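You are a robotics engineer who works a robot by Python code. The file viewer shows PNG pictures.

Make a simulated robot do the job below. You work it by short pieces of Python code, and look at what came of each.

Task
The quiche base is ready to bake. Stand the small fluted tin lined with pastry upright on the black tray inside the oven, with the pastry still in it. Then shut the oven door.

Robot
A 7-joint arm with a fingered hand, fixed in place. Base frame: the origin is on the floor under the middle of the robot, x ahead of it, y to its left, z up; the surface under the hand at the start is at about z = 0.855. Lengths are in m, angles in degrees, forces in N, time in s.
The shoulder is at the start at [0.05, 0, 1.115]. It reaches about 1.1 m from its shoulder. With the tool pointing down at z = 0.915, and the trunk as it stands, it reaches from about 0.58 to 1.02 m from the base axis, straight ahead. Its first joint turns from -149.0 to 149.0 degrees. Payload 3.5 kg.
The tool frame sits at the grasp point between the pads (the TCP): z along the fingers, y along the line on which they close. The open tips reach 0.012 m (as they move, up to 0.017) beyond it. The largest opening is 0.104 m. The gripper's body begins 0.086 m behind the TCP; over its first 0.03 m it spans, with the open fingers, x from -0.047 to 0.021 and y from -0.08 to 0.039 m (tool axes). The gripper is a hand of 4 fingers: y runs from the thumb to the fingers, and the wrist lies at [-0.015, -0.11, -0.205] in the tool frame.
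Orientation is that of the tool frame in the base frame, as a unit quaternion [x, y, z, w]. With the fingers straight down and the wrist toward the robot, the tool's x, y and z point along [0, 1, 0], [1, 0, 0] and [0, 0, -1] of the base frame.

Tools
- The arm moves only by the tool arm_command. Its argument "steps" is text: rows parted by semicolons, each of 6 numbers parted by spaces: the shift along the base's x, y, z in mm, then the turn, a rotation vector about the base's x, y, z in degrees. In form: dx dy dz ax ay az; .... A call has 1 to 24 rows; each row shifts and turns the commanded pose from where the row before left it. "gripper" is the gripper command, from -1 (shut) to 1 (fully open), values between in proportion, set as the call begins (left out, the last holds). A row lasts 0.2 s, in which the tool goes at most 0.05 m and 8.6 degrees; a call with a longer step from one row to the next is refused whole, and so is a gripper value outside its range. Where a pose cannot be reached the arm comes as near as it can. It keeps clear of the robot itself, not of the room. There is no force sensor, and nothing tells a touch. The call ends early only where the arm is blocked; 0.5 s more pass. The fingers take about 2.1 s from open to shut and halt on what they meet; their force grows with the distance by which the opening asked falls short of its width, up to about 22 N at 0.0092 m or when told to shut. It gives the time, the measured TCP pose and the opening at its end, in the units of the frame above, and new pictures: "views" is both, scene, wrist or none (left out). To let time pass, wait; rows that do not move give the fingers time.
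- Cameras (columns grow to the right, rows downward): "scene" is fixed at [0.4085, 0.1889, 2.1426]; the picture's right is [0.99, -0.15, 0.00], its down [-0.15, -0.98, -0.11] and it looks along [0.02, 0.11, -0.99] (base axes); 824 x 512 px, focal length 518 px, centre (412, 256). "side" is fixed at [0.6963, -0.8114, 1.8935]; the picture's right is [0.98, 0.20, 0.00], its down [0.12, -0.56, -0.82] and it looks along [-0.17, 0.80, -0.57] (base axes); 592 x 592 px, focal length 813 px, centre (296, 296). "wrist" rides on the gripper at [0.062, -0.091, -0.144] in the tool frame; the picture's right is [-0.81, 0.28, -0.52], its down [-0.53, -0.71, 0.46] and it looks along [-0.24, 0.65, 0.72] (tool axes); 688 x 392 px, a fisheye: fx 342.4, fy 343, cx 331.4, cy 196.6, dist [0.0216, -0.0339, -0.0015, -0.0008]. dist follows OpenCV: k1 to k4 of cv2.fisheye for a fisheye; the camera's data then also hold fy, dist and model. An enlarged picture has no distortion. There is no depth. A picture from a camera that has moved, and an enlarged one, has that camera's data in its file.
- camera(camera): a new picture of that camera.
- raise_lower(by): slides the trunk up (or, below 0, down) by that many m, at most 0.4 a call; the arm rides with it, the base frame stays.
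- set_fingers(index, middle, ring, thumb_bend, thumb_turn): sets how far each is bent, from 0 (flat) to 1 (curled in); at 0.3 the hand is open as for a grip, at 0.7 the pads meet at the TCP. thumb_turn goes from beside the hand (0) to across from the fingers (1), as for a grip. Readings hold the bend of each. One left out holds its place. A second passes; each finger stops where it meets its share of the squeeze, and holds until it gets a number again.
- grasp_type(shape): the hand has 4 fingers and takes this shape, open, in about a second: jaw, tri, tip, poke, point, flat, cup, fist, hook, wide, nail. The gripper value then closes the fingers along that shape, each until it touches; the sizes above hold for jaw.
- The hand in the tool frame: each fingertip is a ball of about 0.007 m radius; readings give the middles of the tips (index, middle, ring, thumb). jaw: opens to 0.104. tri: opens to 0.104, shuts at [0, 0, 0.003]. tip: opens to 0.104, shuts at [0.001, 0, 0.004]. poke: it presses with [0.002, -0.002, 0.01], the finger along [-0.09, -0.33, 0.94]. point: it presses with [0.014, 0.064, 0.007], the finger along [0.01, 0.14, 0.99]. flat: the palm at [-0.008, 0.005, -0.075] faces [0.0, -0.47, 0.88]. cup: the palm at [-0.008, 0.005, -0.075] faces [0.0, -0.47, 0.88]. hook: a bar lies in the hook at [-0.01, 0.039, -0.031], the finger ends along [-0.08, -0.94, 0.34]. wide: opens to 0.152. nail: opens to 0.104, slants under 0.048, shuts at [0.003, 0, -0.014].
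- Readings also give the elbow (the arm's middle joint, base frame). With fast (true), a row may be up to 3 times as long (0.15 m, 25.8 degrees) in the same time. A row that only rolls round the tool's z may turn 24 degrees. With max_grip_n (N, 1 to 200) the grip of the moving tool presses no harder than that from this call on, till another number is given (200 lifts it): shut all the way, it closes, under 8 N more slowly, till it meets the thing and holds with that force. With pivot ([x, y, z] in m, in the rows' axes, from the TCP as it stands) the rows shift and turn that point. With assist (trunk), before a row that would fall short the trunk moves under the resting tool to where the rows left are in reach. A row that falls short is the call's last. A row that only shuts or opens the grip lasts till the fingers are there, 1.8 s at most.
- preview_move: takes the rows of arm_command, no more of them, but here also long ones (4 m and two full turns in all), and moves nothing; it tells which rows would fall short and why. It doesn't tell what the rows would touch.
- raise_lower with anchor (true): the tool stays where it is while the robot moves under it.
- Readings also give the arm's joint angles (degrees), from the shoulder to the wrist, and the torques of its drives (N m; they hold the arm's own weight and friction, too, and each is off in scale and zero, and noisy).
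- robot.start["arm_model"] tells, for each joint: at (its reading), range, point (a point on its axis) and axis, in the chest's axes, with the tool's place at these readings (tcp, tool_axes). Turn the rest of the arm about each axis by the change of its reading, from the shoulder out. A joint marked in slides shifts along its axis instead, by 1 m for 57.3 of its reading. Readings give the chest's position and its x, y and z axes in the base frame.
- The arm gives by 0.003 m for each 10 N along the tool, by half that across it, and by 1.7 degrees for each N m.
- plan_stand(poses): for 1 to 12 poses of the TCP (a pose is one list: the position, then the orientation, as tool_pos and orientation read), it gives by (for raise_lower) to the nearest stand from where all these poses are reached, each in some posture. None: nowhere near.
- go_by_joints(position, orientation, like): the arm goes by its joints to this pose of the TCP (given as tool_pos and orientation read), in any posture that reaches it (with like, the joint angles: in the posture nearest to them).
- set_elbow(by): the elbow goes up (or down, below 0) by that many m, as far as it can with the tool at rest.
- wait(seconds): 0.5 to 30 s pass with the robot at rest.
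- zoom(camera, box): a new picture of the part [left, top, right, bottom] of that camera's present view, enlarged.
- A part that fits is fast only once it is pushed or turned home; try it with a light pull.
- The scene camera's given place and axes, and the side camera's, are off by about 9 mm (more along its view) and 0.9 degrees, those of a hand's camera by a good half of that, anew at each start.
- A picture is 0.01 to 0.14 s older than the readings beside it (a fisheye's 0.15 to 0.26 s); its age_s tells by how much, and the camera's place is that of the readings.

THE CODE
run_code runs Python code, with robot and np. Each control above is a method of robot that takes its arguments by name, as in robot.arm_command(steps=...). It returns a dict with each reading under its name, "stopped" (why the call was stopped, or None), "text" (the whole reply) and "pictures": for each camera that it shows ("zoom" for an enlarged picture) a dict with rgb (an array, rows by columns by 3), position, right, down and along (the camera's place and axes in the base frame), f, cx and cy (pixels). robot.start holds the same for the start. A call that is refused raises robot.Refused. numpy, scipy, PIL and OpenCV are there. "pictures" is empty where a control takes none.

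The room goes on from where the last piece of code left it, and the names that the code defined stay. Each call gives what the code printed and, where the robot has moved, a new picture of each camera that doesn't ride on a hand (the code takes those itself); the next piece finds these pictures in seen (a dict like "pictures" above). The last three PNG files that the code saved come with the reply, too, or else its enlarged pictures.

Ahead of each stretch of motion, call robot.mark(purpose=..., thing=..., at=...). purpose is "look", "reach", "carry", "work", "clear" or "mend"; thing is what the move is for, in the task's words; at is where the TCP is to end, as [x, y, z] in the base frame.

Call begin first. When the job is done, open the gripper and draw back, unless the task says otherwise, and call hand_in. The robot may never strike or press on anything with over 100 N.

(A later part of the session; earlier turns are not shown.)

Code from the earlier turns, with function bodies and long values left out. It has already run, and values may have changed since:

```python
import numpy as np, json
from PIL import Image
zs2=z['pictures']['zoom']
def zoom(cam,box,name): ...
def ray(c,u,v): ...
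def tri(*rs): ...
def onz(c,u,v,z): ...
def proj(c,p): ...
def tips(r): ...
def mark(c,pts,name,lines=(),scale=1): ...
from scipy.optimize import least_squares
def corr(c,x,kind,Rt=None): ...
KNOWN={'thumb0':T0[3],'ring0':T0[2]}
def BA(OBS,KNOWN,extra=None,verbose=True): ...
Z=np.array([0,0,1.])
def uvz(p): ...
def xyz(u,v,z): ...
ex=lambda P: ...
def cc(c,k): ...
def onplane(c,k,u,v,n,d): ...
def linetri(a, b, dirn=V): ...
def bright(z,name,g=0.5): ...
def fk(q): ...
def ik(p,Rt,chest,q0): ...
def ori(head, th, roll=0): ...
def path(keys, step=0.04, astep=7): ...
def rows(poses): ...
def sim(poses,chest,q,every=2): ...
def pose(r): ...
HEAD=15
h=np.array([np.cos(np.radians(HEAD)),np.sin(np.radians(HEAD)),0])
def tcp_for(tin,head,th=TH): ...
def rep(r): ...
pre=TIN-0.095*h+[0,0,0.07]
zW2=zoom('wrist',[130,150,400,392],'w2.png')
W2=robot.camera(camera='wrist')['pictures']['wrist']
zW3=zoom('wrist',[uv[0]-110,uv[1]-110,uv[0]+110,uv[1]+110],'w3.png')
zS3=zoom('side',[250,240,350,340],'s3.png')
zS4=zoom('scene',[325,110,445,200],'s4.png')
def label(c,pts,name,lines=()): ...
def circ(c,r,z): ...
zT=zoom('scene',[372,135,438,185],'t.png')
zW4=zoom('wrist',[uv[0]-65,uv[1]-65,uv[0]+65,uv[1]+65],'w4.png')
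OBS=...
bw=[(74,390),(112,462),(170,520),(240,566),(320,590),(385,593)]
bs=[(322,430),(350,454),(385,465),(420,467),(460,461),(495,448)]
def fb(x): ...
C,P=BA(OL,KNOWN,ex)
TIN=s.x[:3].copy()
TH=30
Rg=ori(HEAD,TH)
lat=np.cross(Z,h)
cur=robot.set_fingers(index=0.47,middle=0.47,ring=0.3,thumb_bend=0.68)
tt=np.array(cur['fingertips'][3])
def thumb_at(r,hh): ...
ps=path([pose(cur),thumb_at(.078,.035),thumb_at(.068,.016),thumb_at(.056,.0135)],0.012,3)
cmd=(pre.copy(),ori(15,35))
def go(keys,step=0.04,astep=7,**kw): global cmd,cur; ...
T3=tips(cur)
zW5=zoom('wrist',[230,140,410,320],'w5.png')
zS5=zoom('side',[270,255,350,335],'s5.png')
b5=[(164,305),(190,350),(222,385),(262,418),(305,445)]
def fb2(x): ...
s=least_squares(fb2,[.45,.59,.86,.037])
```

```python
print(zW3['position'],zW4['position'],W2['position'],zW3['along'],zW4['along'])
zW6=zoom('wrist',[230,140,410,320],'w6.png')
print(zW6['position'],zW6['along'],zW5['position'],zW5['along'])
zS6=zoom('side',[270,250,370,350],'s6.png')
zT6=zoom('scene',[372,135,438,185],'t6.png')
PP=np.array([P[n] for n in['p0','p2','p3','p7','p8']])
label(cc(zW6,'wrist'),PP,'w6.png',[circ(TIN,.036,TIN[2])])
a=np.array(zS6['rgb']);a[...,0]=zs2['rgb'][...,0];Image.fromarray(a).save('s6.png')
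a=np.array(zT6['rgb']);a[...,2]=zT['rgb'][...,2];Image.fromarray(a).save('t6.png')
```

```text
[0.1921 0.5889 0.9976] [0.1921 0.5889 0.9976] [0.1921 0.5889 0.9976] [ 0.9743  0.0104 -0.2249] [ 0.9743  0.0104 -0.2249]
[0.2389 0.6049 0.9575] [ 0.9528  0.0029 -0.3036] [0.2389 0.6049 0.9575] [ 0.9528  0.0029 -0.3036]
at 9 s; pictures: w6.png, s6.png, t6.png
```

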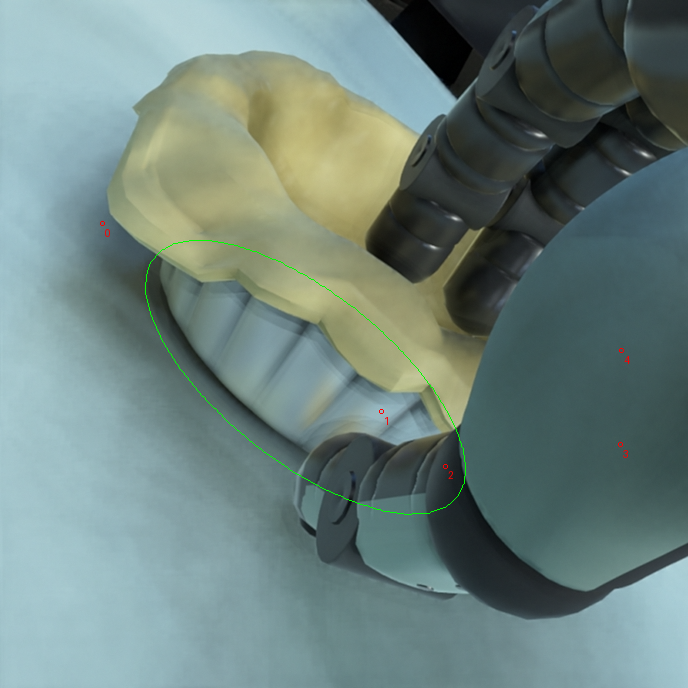

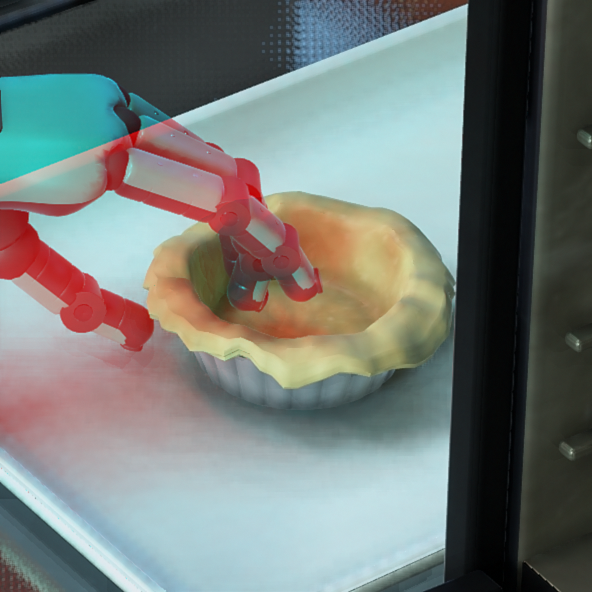

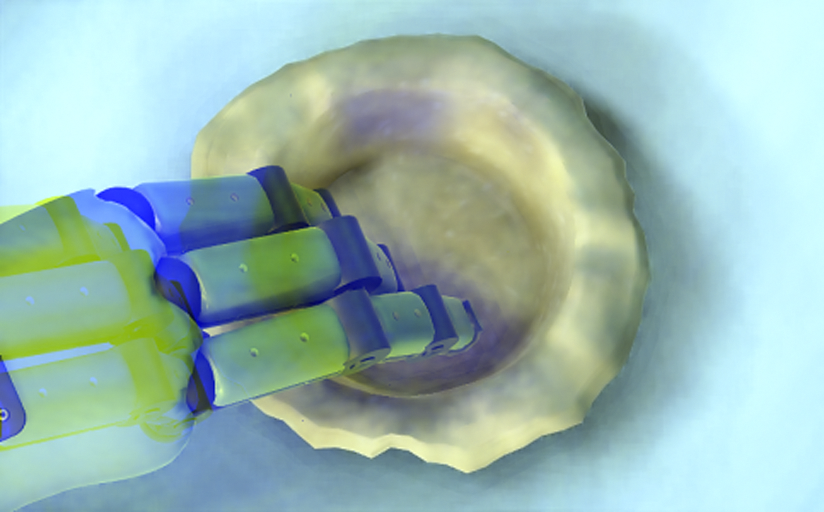

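```python
KNOWN.update(i3=T3[0],m3=T3[1],r3=T3[2],t3=T3[3])
drop=[zW3,zW4,zS3,zS4]
OL=[o for o in OBS if not any(o[2] is d for d in drop) and o[0] not in('pn','oBLb','p3')]
OL+=[('i3','wrist',zW5,404,247,3),('m3','wrist',zW5,481,298,3),('t3','side',zS5,167,369,3),('r3','side',zS5,376,315,3),('m3','side',zS5,310,327,3),
('r3','scene',zT6,456,325,5),
('p0','wrist',zW5,108,200,6),('p2','wrist',zW5,392,393,5),('pn','wrist',zW5,430,384,3),('pn','wrist',zW2,199,624,2),
('p7','side',zs2,290,388,2),('p8','side',zs2,369,377,4)]
C,P=BA(OL,KNOWN,ex)
bs2=[(u-117.9*0-118,v-59) for u,v in bs]
def fb3(x):
    E=[onplane(zs2,'side',*a,Z,x[2]) for a in bs2]+[onplane(zW5,'wrist',*a,Z,x[2]) for a in b5]
    E=np.array(E);return np.hypot(*(E[:,:2]-x[:2]).T)-x[3]
s=least_squares(fb3,[.45,.59,.86,.037]);print('base',s.x,s.fun)
TIN2=s.x[:3].copy()
for n in ['p0','p2','pn','p5','p7','p8']:
    d=P[n]-TIN2;print(n,'r',np.hypot(*d[:2]).round(4),'az',np.degrees(np.arctan2(d[1],d[0])).round(0)%360,'h',d[2].round(4))
d=T3[3]-TIN2;print('thumb',d@h,d@lat,d[2])
```

```text
scene [-0.0018  0.0038  0.0047] [ 0.9915 -0.2438 -0.0732]
side [-0.0024  0.0012 -0.0042] [0.0443 0.1177 0.0913]
wrist [ 0.0033 -0.0012 -0.0065] [-0.333  -0.2329  0.5001]
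burn [0.1738 0.8692 0.9716] uv [0.7375 0.4917 0.9716] sd [0.002  0.0041 0.0038]
dFL [0.3174 0.1843 0.9236] uv [ 0.3547 -0.0941  0.9236] sd [0.0016 0.0017 0.0022]
dFR [ 0.6115 -0.1089  0.9233] uv [ 0.3554 -0.5094  0.9233] sd [0.0019 0.0019 0.0022]
ifR [ 0.6274 -0.0766  0.9218] uv [ 0.3895 -0.4978  0.9218] sd [0.0019 0.0021 0.0029]
ipL [0.5174 0.3699 0.9139] uv [ 0.6274 -0.1043  0.9139] sd [0.0014 0.0021 0.0022]
ipR [0.7947 0.0921 0.914 ] uv [ 0.627  -0.4968  0.914 ] sd [0.0016 0.0018 0.0022]
p0 [0.4036 0.6369 0.8806] uv [0.7357 0.165  0.8806] sd [0.001  0.0008 0.0012]
p2 [0.3967 0.5875 0.8878] uv [0.6959 0.135  0.8878] sd [0.0013 0.0007 0.0011]
p5 [0.4208 0.5516 0.8887] uv [0.6876 0.0925 0.8887] sd [0.0009 0.0009 0.002 ]
p7 [0.4594 0.5407 0.8843] uv [0.7072 0.0575 0.8843] sd [0.0007 0.001  0.0011]
p8 [0.4861 0.5472 0.8881] uv [0.7307 0.0432 0.8881] sd [0.0009 0.0011 0.0015]
pn [0.4004 0.5831 0.8904] uv [0.6954 0.1292 0.8904] sd [0.0017 0.0006 0.0011]
stBR [0.4112 0.9025 0.9374] uv [0.9289 0.3474 0.9374] sd [0.0015 0.0027 0.0022]
stFR [0.1411 0.6316 0.9375] uv [0.5464 0.3468 0.9375] sd [0.0014 0.0024 0.0022]
tBL [0.7863 0.6751 1.246 ] uv [ 1.0334 -0.0787  1.246 ] sd [0.002  0.0027 0.0026]
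tFR [0.8576 0.1265 1.2446] uv [ 0.6958 -0.517   1.2446] sd [0.0015 0.0019 0.0019]
[('dFR', 'wrist', [2.3, 1.5]), ('tBL', 'side', [1.8, -0.5]), ('ipR', 'side', [-1.2, 0.3]), ('t1', 'side', [-0.2, 1.3]), ('p2', 'scene', [0.6, 1.9]), ('r3', 'scene', [-1.6, 0.2]), ('p0', 'wrist', [1.5, 1.4])]
base [0.4527 0.598  0.8614 0.0391] [-0.0006  0.0008  0.0008  0.     -0.0007 -0.0001 -0.      0.0007  0.0005
 -0.0002 -0.0012]
p0 r 0.0627 az 142.0 h 0.0192
p2 r 0.057 az 191.0 h 0.0264
pn r 0.0544 az 196.0 h 0.029
p5 r 0.0563 az 236.0 h 0.0273
p7 r 0.0577 az 277.0 h 0.0229
p8 r 0.0608 az 303.0 h 0.0267
thumb -0.060548633566891975 0.001363903990549695 0.010317603717408641
at 9 s; pictures: none, as the robot has not moved
```

```python
TIN=TIN2
go([(cmd[0]+0.0112*h+[0,0,.0013],Rg)],0.007,3)
robot.mark(purpose='reach',thing='small fluted tin lined with pastry',at=cmd[0].tolist())
cur=robot.set_fingers(index=0.8,middle=0.8,thumb_bend=0.72);rep(cur)
```

```text
stopped None t 9.9 tcp [0.4113, 0.5867, 0.8795] uvz [0.7057 0.124  0.8795] gap 0.0312 bend [0.47, 0.47, 0.3, 0.69, 1.0]
 q [-71.4, 97.1, 4.4, 4.4, -59.6, -62.7, 68.5] tq [-0.07, 18.93, 4.76, 3.77, -0.92, 0.25, 0.04] chest [-0.0007, 0.0008, 0.9345]
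 tips [[0.0059, 0.0364, 0.0034], [-0.0106, 0.0374, 0.0045], [-0.0264, 0.0596, -0.0001], [0.0021, -0.0094, 0.003]]
 err mm [-0.5148  0.0584 -0.6662] [ 0.1033 -0.0019  0.0052]
stopped None t 11.3 tcp [0.4113, 0.5866, 0.8797] uvz [0.7056 0.124  0.8797] gap 0.0043 bend [0.67, 0.69, 0.3, 0.71, 1.0]
 q [-71.4, 97.1, 4.4, 4.4, -59.7, -62.7, 68.5] tq [-0.75, 18.62, 4.57, 3.27, -0.76, 0.05, 0.1] chest [-0.0008, 0.0008, 0.9345]
 tips [[0.0075, 0.0141, 0.0013], [-0.0112, 0.0142, -0.0025], [-0.0264, 0.0596, -0.0001], [0.0023, -0.004, 0.0007]]
at 11 s; pictures: scene, side
```

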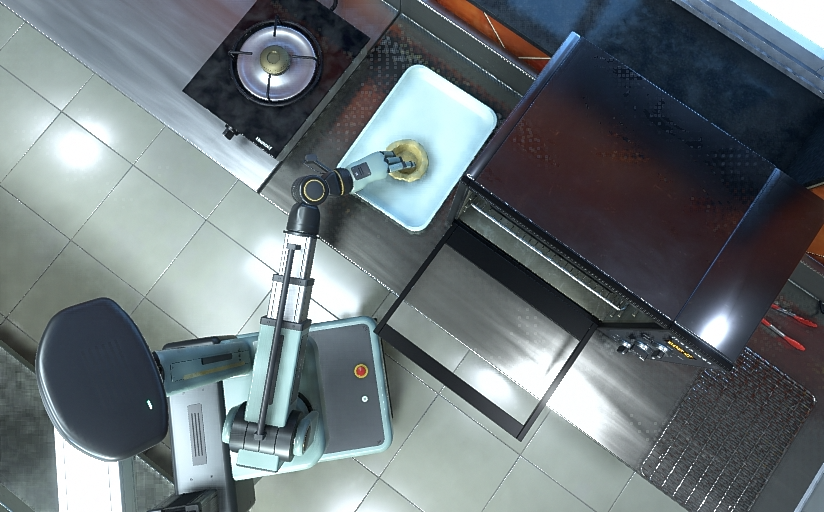

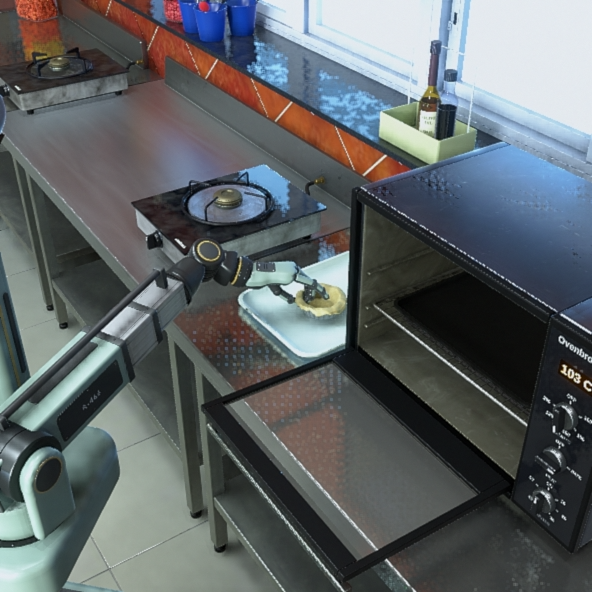

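```python
zW7=zoom('wrist',[230,140,410,320],'w7.png')
zS7=zoom('side',[270,250,370,350],'s7.png')
zT7=zoom('scene',[372,135,438,185],'t7.png')
T4=tips(cur);r4=cur
for f in T4-TIN: print(f@h,f@lat,f[2],np.hypot(*f[:2]))
```

```text
-0.030057806957358085 0.007212695665418984 0.024258921164149072 0.030911077914685503
-0.03187117250177006 -0.011493228418117295 0.02756650481136269 0.03388017024910889
0.008637461964297287 -0.026725290316008073 0.04818190740343842 0.02808641827751622
-0.04602813336639287 0.0020260465254689705 0.015711562210183216 0.04607270260922202
at 12 s; pictures: w7.png, s7.png, t7.png
```

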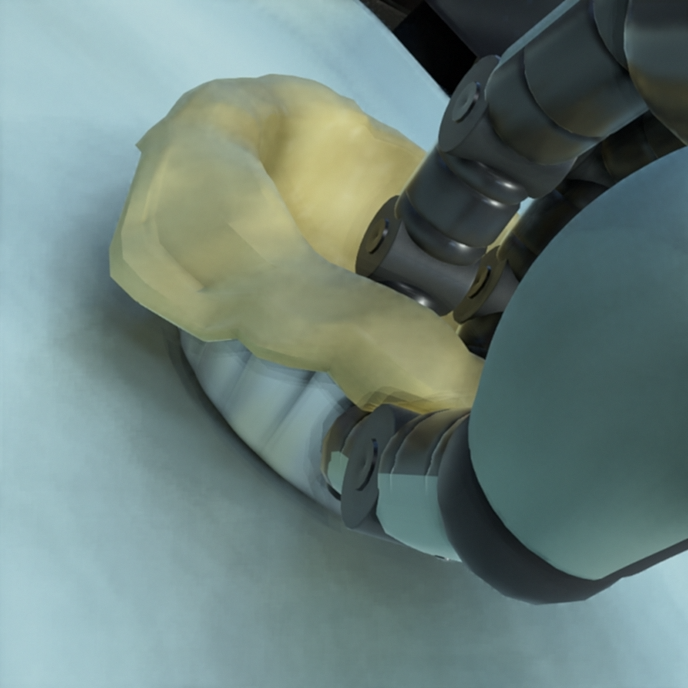

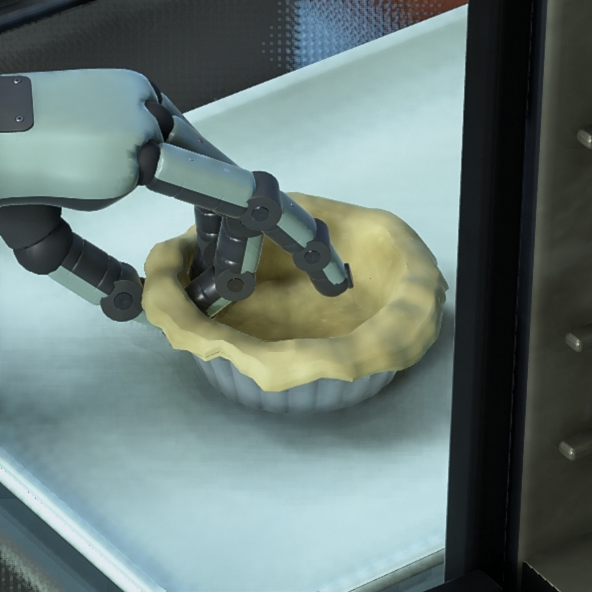

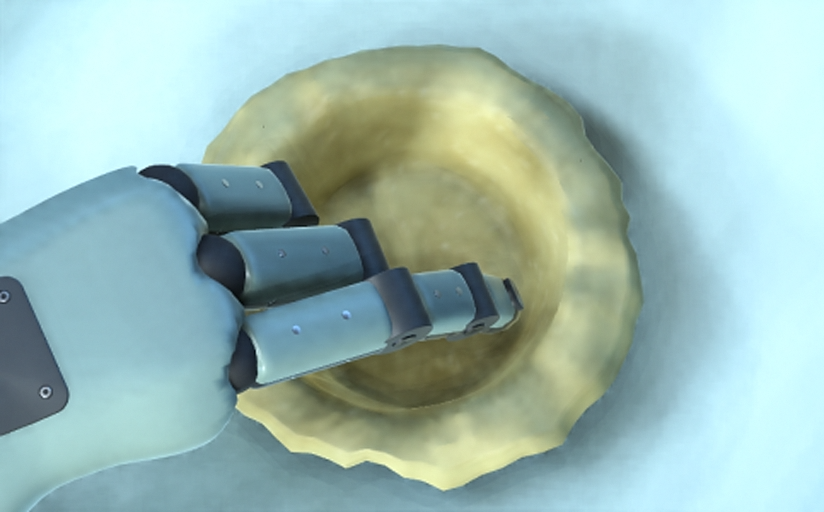

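```python
robot.mark(purpose='carry',thing='small fluted tin lined with pastry',at=(cmd[0]+[0,0,.05]).tolist())
go([(cmd[0]+[0,0,.05],Rg)],0.011,3)
```

```text
stopped None t 13.7 tcp [0.4132, 0.5865, 0.9304] uvz [0.7069 0.1225 0.9304] gap 0.0003 bend [0.71, 0.72, 0.3, 0.72, 1.0]
 q [-71.3, 102.3, 4.6, 4.6, -57.4, -65.3, 63.6] tq [-0.2, 19.92, 8.08, 6.2, -1.14, 0.34, 0.08] chest [-0.0007, 0.0008, 0.9345]
 tips [[0.0065, 0.0101, 0.0007], [-0.0112, 0.0084, -0.007], [-0.0264, 0.0596, -0.0001], [-0.0008, -0.0029, 0.0008]]
 err mm [ 1.3852 -0.1416  0.2338] [ 0.1033 -0.0019  0.0052]
at 14 s; pictures: scene, side
```

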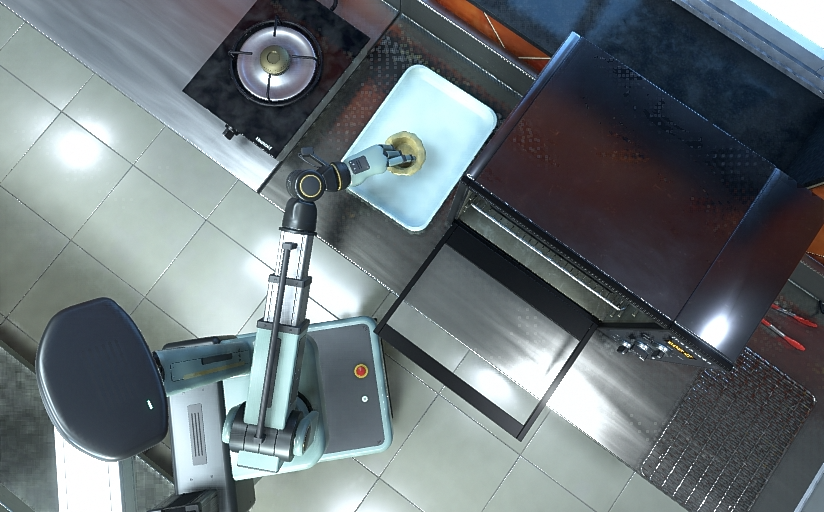

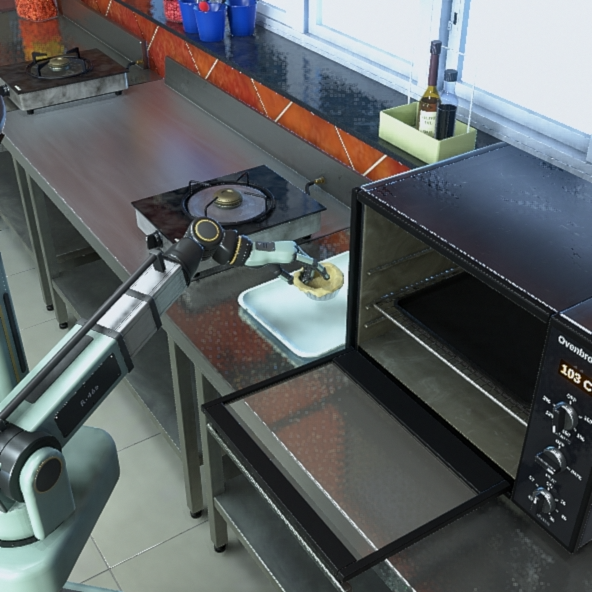

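```python
zW8=zoom('wrist',[230,140,410,320],'w8.png')
zS8=zoom('side',[270,235,370,335],'s8.png')
zT8=zoom('scene',[372,130,438,180],'t8.png')
r5=cur
```

```text
at 18 s; pictures: w8.png, s8.png, t8.png
```

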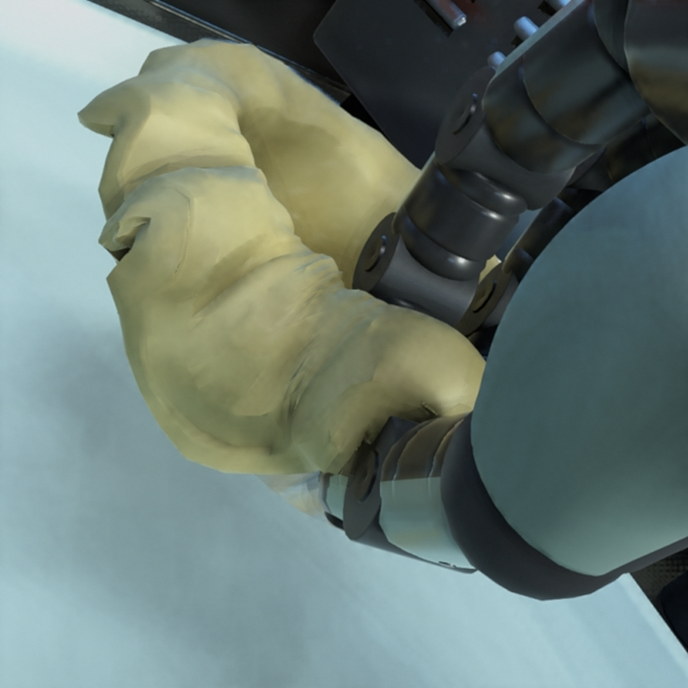

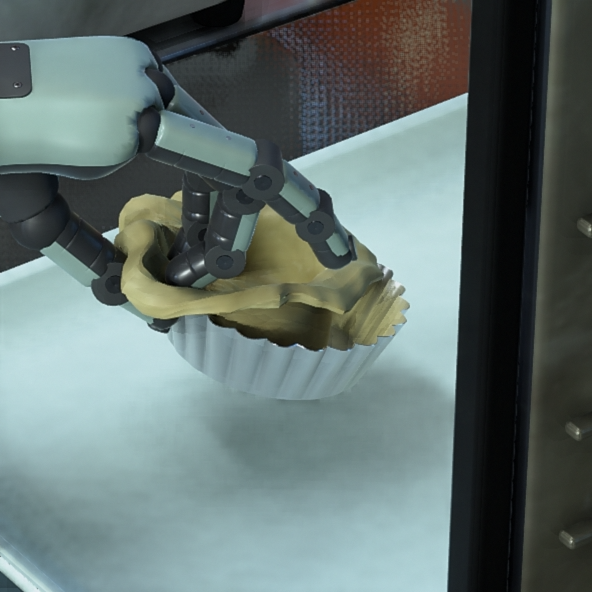

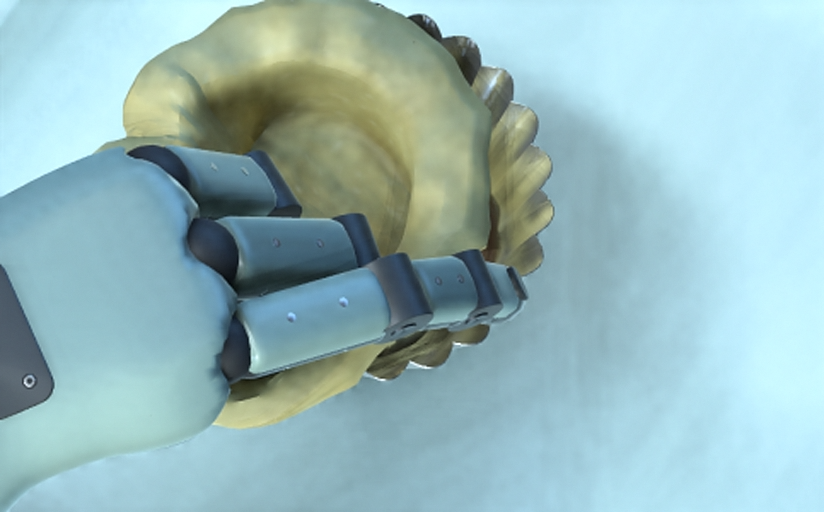

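```python
robot.mark(purpose='mend',thing='small fluted tin lined with pastry',at=(cmd[0]-[0,0,.049]).tolist())
go([(cmd[0]-[0,0,.049],Rg)],0.012,3)
zW9=zoom('wrist',[230,140,410,320],'w9.png')
zS9=zoom('side',[270,250,370,350],'s9.png')
zT9=zoom('scene',[365,128,445,188],'t9.png')
```

```text
stopped None t 19.3 tcp [0.4115, 0.5863, 0.8831] uvz [0.7056 0.1236 0.8831] gap 0.0 bend [0.73, 0.75, 0.3, 0.73, 1.0]
 q [-71.5, 97.3, 4.3, 4.3, -59.7, -62.8, 68.4] tq [-1.34, 15.89, 5.59, 4.69, -0.3, 0.1, 0.13] chest [-0.0009, 0.0005, 0.9347]
 tips [[0.0053, 0.0041, -0.0031], [-0.0098, 0.0037, -0.0108], [-0.0264, 0.0596, -0.0001], [-0.001, -0.0065, 0.0028]]
 err mm [-0.3148 -0.3416  1.9338] [ 0.1237 -0.1571 -0.0003]
at 19 s; pictures: scene, side, w9.png, s9.png, t9.png
```

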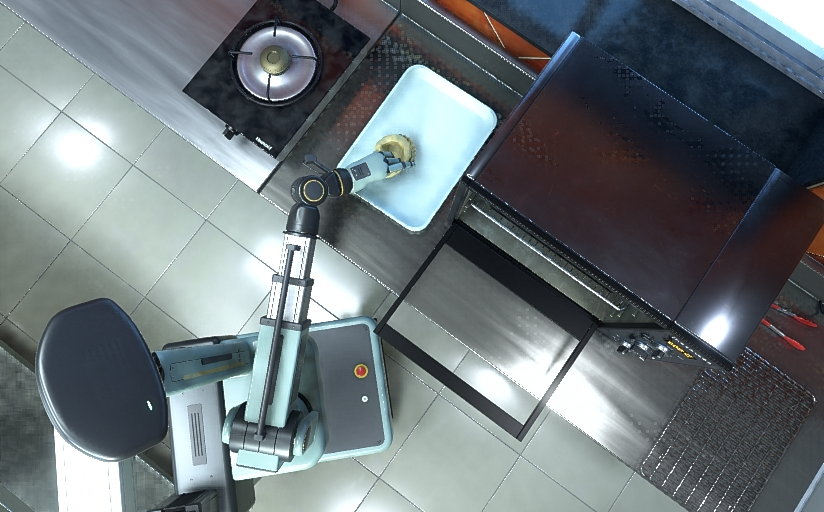

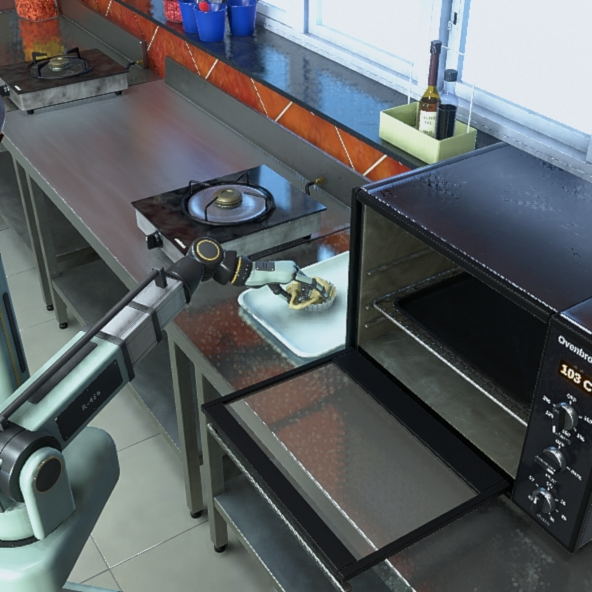

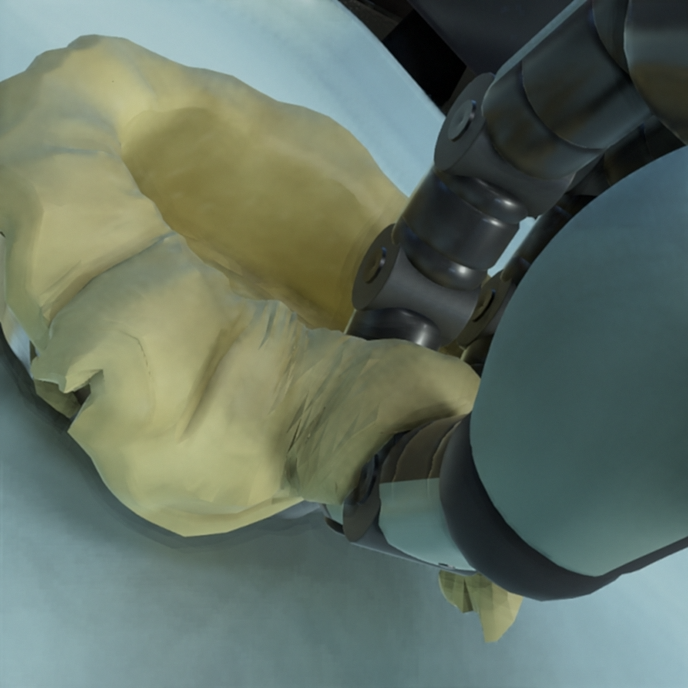

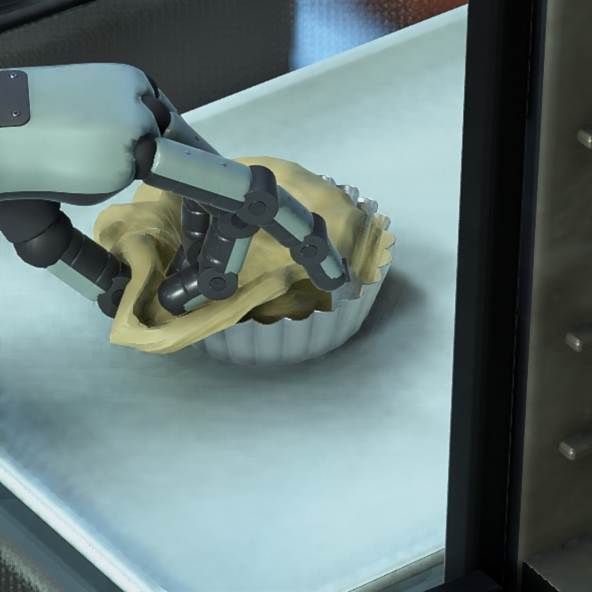

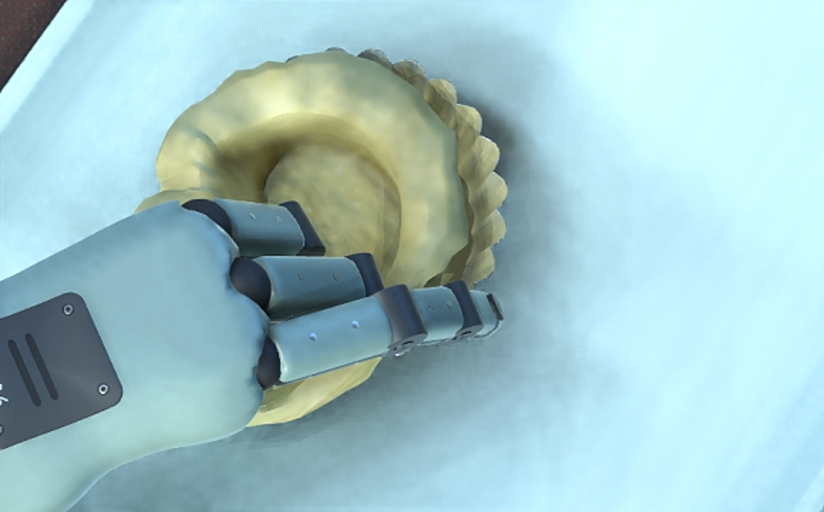

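```python
cur=robot.set_fingers(index=0.52,middle=0.52);rep(cur)
```

```text
stopped None t 20.6 tcp [0.4118, 0.5864, 0.8816] uvz [0.7058 0.1235 0.8816] gap 0.0107 bend [0.6, 0.62, 0.3, 0.73, 1.0]
 q [-71.5, 97.3, 4.3, 4.3, -59.7, -62.8, 68.4] tq [-0.23, 17.81, 5.06, 4.04, -0.82, 0.18, 0.13] chest [-0.0008, 0.0007, 0.9345]
 tips [[0.0067, 0.0239, -0.0003], [-0.011, 0.0219, -0.0019], [-0.0264, 0.0596, -0.0001], [0.0007, -0.0012, 0.0005]]
at 21 s; pictures: scene, side
```

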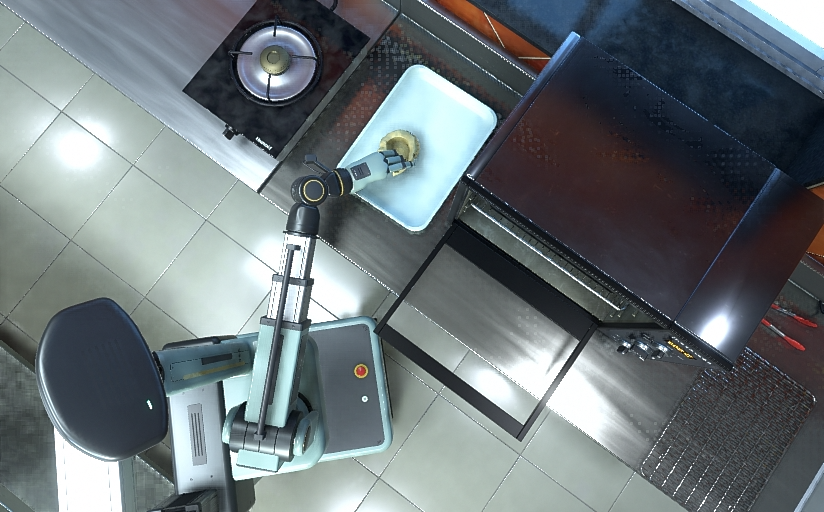

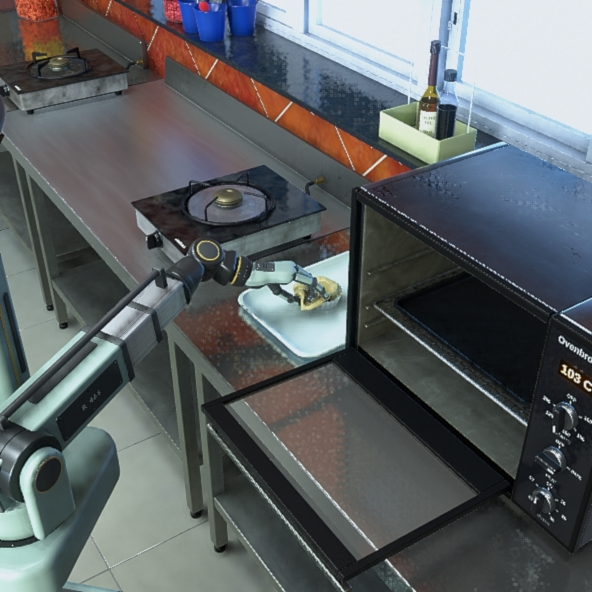

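```python
zW9=zoom('wrist',[200,130,410,340],'w9.png')
zS9=zoom('side',[260,250,360,350],'s9.png')
zT9=zoom('scene',[360,125,440,185],'t9.png')
```

```text
at 22 s; pictures: w9.png, s9.png, t9.png
```

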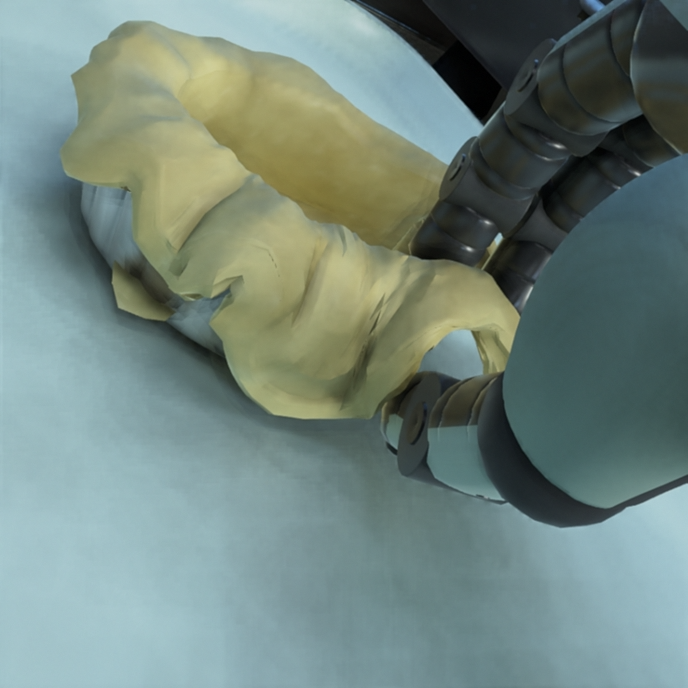

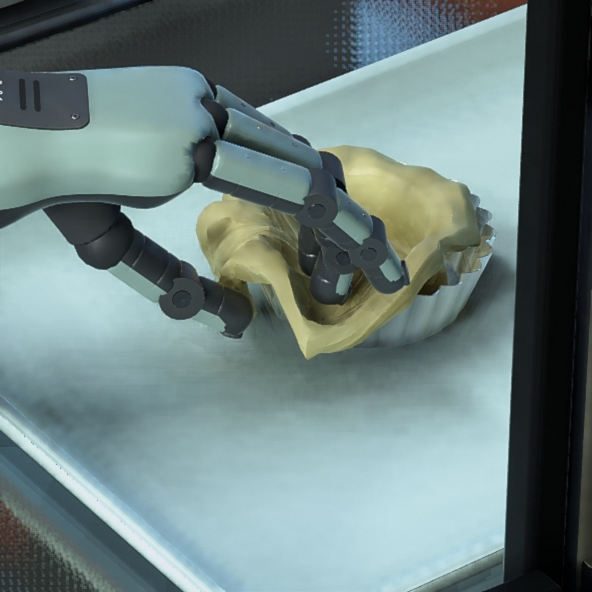

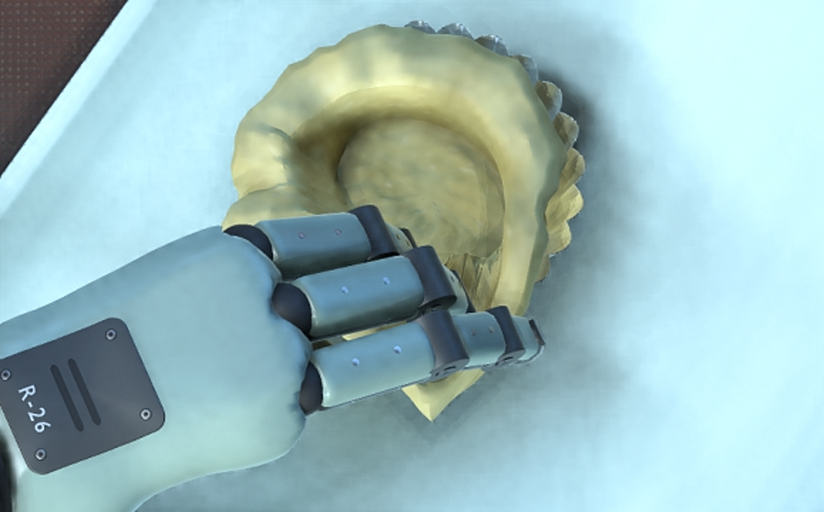

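```python
robot.mark(purpose='mend',thing='pastry',at=(cmd[0]+[0,0,.07]+0.012*lat).tolist())
cur=robot.set_fingers(thumb_bend=0.61);rep(cur)
p0=cmd[0].copy()
go([(p0+[0,0,.02]+0.008*lat+0.003*h,Rg),(p0+[0,0,.07]+0.012*lat,Rg)],0.011,3)
```

```text
stopped None t 23.4 tcp [0.4119, 0.5865, 0.8815] uvz [0.706  0.1235 0.8815] gap 0.0357 bend [0.52, 0.52, 0.3, 0.62, 1.0]
 q [-71.5, 97.2, 4.3, 4.3, -59.7, -62.8, 68.4] tq [-0.45, 18.12, 4.63, 3.45, -0.75, 0.1, 0.08] chest [-0.0008, 0.0008, 0.9345]
 tips [[0.0062, 0.0313, 0.0039], [-0.011, 0.0305, 0.0035], [-0.0264, 0.0596, -0.0001], [-0.0017, -0.0186, 0.003]]
stopped None t 25.5 tcp [0.4083, 0.5982, 0.9505] uvz [0.7117 0.1343 0.9505] gap 0.035 bend [0.52, 0.52, 0.3, 0.62, 1.0]
 q [-72.1, 104.0, 5.0, 5.0, -57.1, -66.9, 62.4] tq [-0.14, 19.26, 9.01, 6.84, -0.98, 0.29, 0.08] chest [-0.0008, 0.0008, 0.9345]
 tips [[0.0063, 0.0294, 0.0039], [-0.0114, 0.03, 0.0041], [-0.0264, 0.0596, -0.0001], [-0.0017, -0.0186, 0.003]]
 err mm [-0.409  -0.0327 -0.6662] [ 0.1057 -0.1807  0.0876]
at 25 s; pictures: scene, side
```

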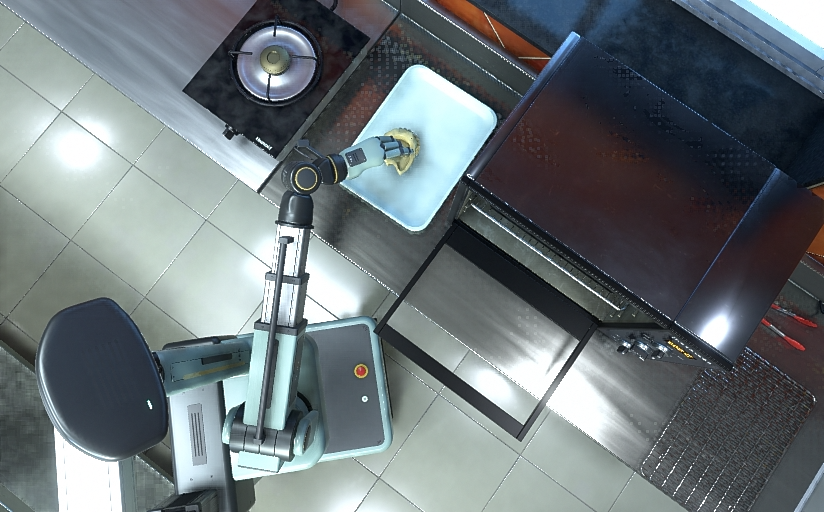

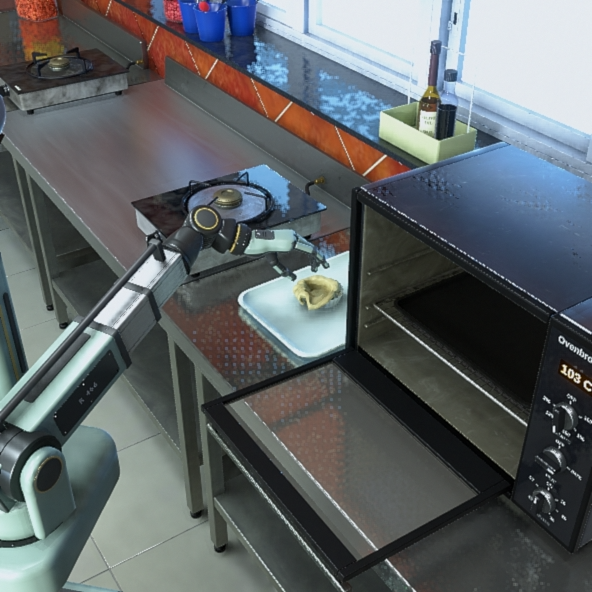

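```python
zW9=zoom('wrist',[170,170,390,390],'w9.png')
zS9=zoom('side',[260,235,360,335],'s9.png')
zT9=zoom('scene',[360,118,440,178],'t9.png')
```

```text
at 25 s; pictures: w9.png, s9.png, t9.png
```

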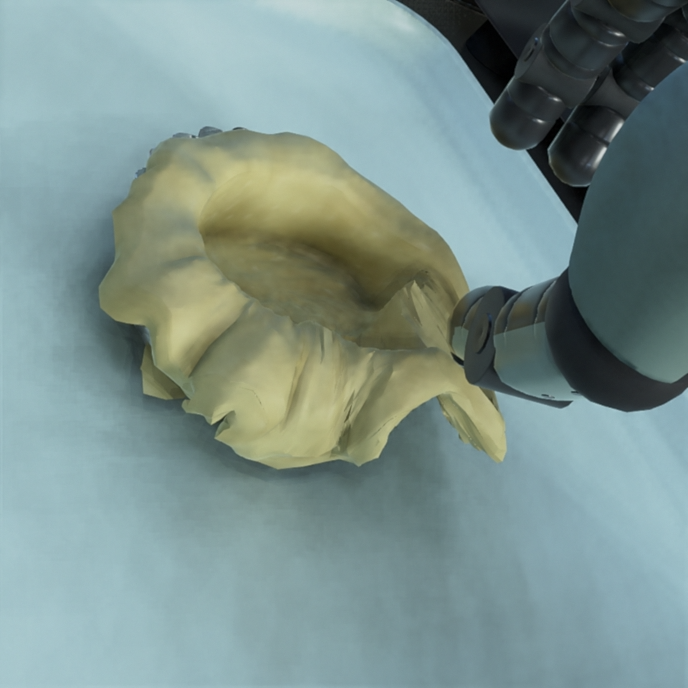

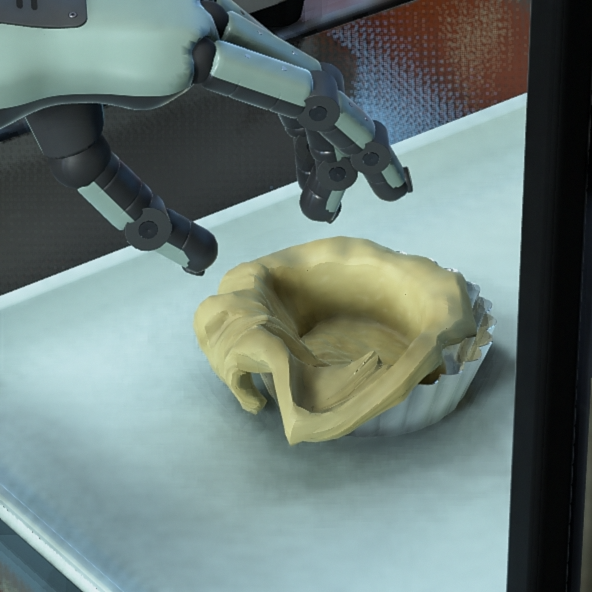

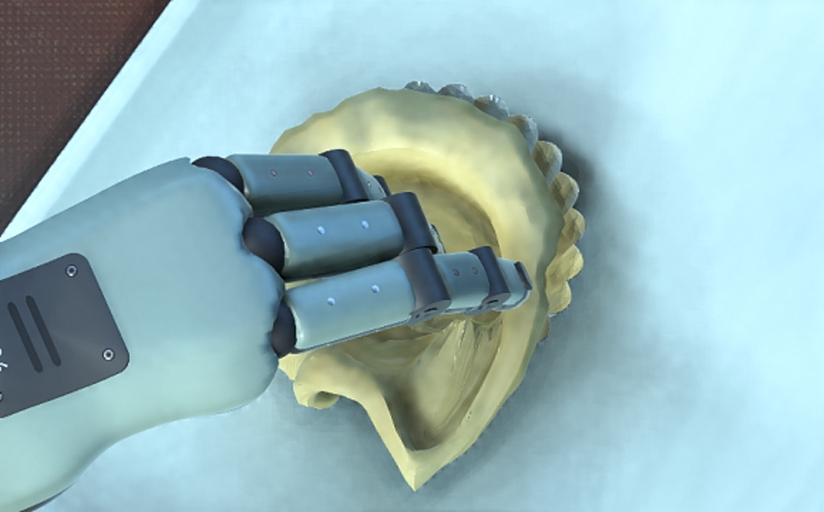

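```python
zW10=zoom('wrist',[195,205,345,355],'w10.png')
zS10=zoom('side',[285,262,351,328],'s10.png')
zT10=zoom('scene',[368,124,434,178],'t10.png')
r6=cur
```

```text
at 25 s; pictures: w10.png, s10.png, t10.png
```

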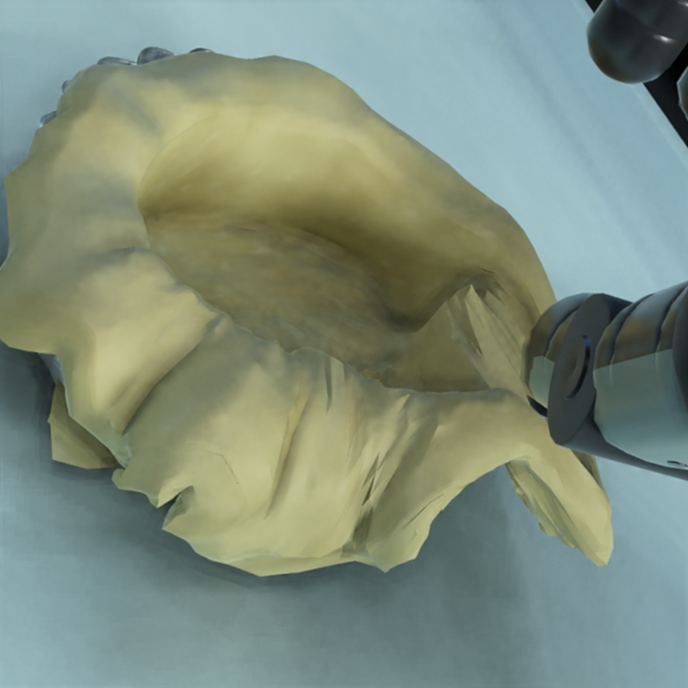

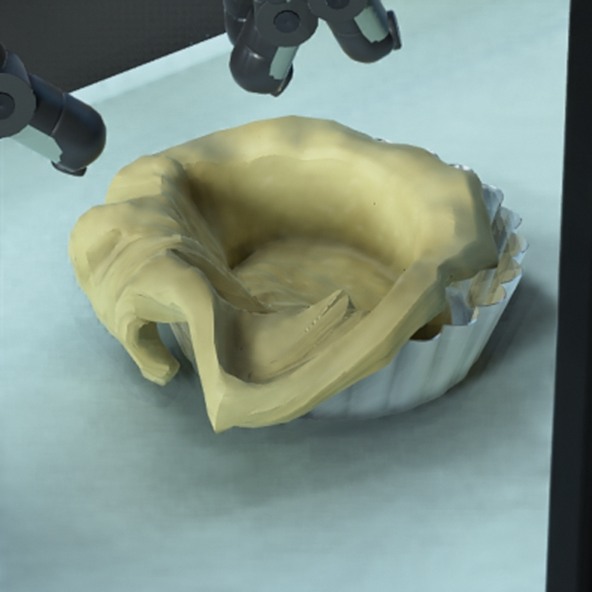

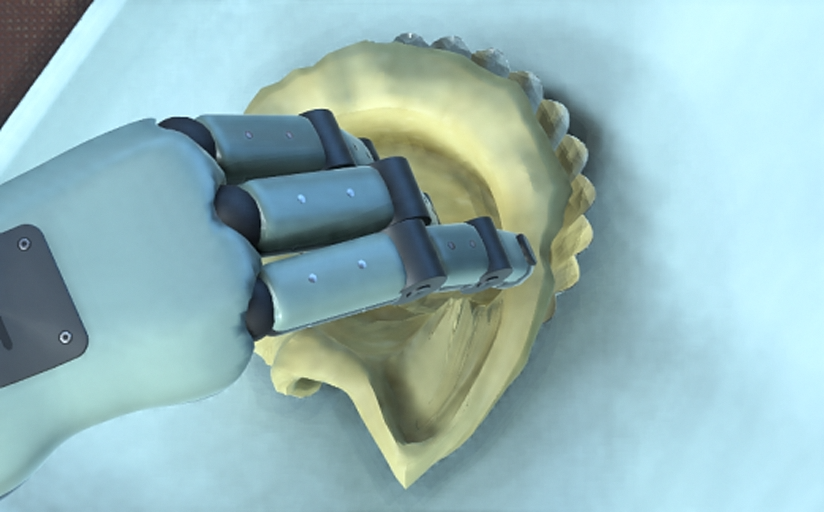

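```python
def T3d(*obs):
    return tri(*[ray(cc(c,k),u,v) for c,k,u,v in obs])
rimT=[(409,35),(451,37),(494,50),(532,73),(562,104),(584,143),(594,188),(593,234),(579,281)]
rimS=[(528,247),(522,275),(503,305),(468,324),(425,340),(522,222),(503,193),(470,167)]
bS=[(322,419),(365,418),(410,409),(447,391),(470,370)]
def fr(x):
    E=np.array([onplane(zT10,'scene',*a,Z,x[2]) for a in rimT]+[onplane(zS10,'side',*a,Z,x[2]) for a in rimS])
    B=np.array([onplane(zS10,'side',*a,Z,.8614) for a in bS])
    return np.r_[np.hypot(*(E[:,:2]-x[:2]).T)-x[3],np.hypot(*(B[:,:2]-x[:2]).T)-x[4]]
s=least_squares(fr,[.445,.63,.89,.047,.038]);print(s.x,s.fun)
TIN=np.r_[s.x[:2],.8614];RR=s.x[3];ZR=s.x[2]
def pol(p):
    d=p-TIN;return 'r %.4f az %.0f h %.4f'%(np.hypot(*d[:2]),np.degrees(np.arctan2(d[1],d[0]))%360,d[2])
for n,o in dict(tip=[(zT10,'scene',407,487),(zS10,'side',218,432),(zW10,'wrist',606,565)],
  droop=[(zT10,'scene',298,396),(zS10,'side',165,384),(zW10,'wrist',388,572)],
  ridge=[(zS10,'side',345,292),(zW10,'wrist',471,286)],
  bend=[(zT10,'scene',352,385),(zS10,'side',205,290),(zW10,'wrist',520,420)],
  ).items():
    p,e=T3d(*o);print(n,p,pol(p),np.round(e,4))
L=[circ(TIN,RR,ZR),circ(TIN,s.x[4],.8614)]
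az=np.radians(np.arange(0,360,30));AP=np.c_[TIN[0]+RR*np.cos(az),TIN[1]+RR*np.sin(az),np.full(12,ZR)]
label(cc(zW10,'wrist'),AP,'w10.png',L);label(cc(zS10,'side'),AP,'s10.png',L);label(cc(zT10,'scene'),AP,'t10.png',L)
```

```text
[0.449  0.6347 0.8869 0.0477 0.0388] [-0.0002  0.0001  0.0003  0.0004  0.0003  0.0002 -0.0002 -0.0001  0.0002
 -0.0001  0.0001  0.0011 -0.0003 -0.0008 -0.0004 -0.0004 -0.0002  0.
  0.0002  0.0004 -0.0001 -0.0006]
tip [0.4357 0.559  0.8829] r 0.0768 az 260 h 0.0215 [0.0011 0.0014 0.001 ]
droop [0.414  0.5905 0.8728] r 0.0563 az 232 h 0.0114 [0.0041 0.0033 0.0019]
ridge [0.4584 0.6041 0.8954] r 0.0320 az 287 h 0.0340 [0.0015 0.0015]
bend [0.4261 0.5858 0.9023] r 0.0539 az 245 h 0.0409 [0.0025 0.0009 0.0019]
at 25 s; pictures: w10.png, s10.png, t10.png
```

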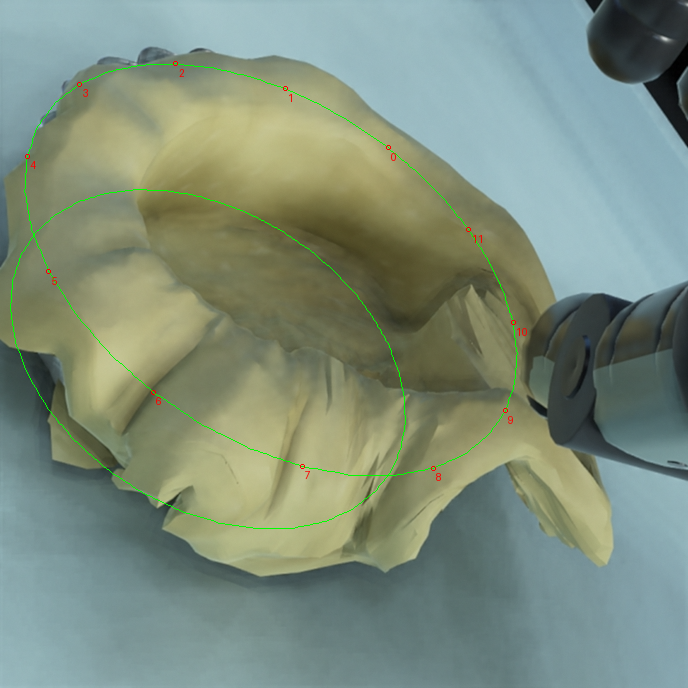

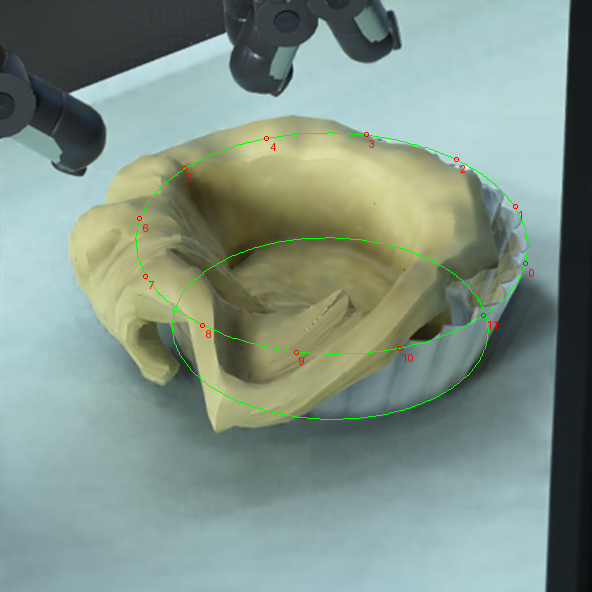

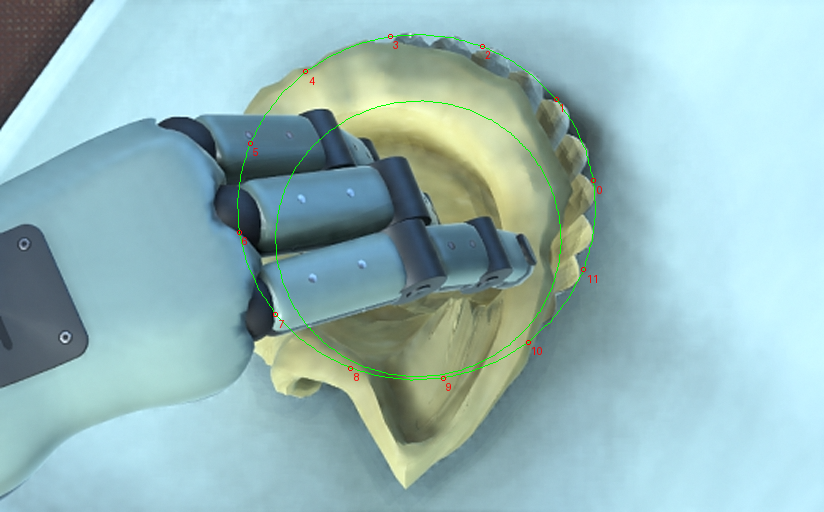

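```python
def ez(a): return np.array([np.cos(np.radians(a)),np.sin(np.radians(a)),0])
Rm_=ori(62,35)
def th_at(r,hh,az=260,Rt=None):
    Rt=Rt or Rm_
    return (TIN+r*ez(az)+[0,0,hh]-Rt.apply(tt),Rt)
tt=np.array([0,-.0125,.003])
keys=[th_at(.098,.045,252,ori(52,34)),th_at(.091,.014),th_at(.069,.0115)]
ps=path([cmd]+keys,0.016,6)
sim(ps,0.9345,np.array(cur['joint angles']))
print(robot.preview_move(steps=rows(ps))['text'])
```

```text
0 [0.712 0.134 0.951] [-72.3 103.8   5.1   5.1 -57.3 -67.1  62.5] W [0.533 0.22  1.074]
2 [0.696 0.116 0.947] [-68.7 104.3   3.6   3.6 -50.2 -55.6  53.5] W [0.502 0.168 1.066]
4 [0.688 0.101 0.938] [-63.9 103.8   2.6   2.6 -38.9 -44.   40.9] W [0.485 0.117 1.052]
6 [0.686 0.091 0.924] [-58.5 102.1   2.    2.  -20.3 -33.8  21.3] W [0.482 0.07  1.034]
8 [0.692 0.085 0.903] [-53.3  99.1   1.9   1.9   5.4 -27.9  -5.7] W [0.492 0.031 1.01 ]
10 [0.704 0.084 0.884] [-50.4  96.3   2.3   2.3  24.9 -26.9 -26.2] W [0.51  0.009 0.988]
11 [0.718 0.094 0.883] [-51.5  96.    2.7   2.7  23.1 -26.2 -24.3] W [0.524 0.019 0.987]
every row is in reach
fingertips at the last pose, as now bent (base frame): [[0.448, 0.601, 0.896], [0.463, 0.593, 0.896], [0.487, 0.605, 0.916], [0.436, 0.562, 0.869]]
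at 25 s; pictures: scene, side
```

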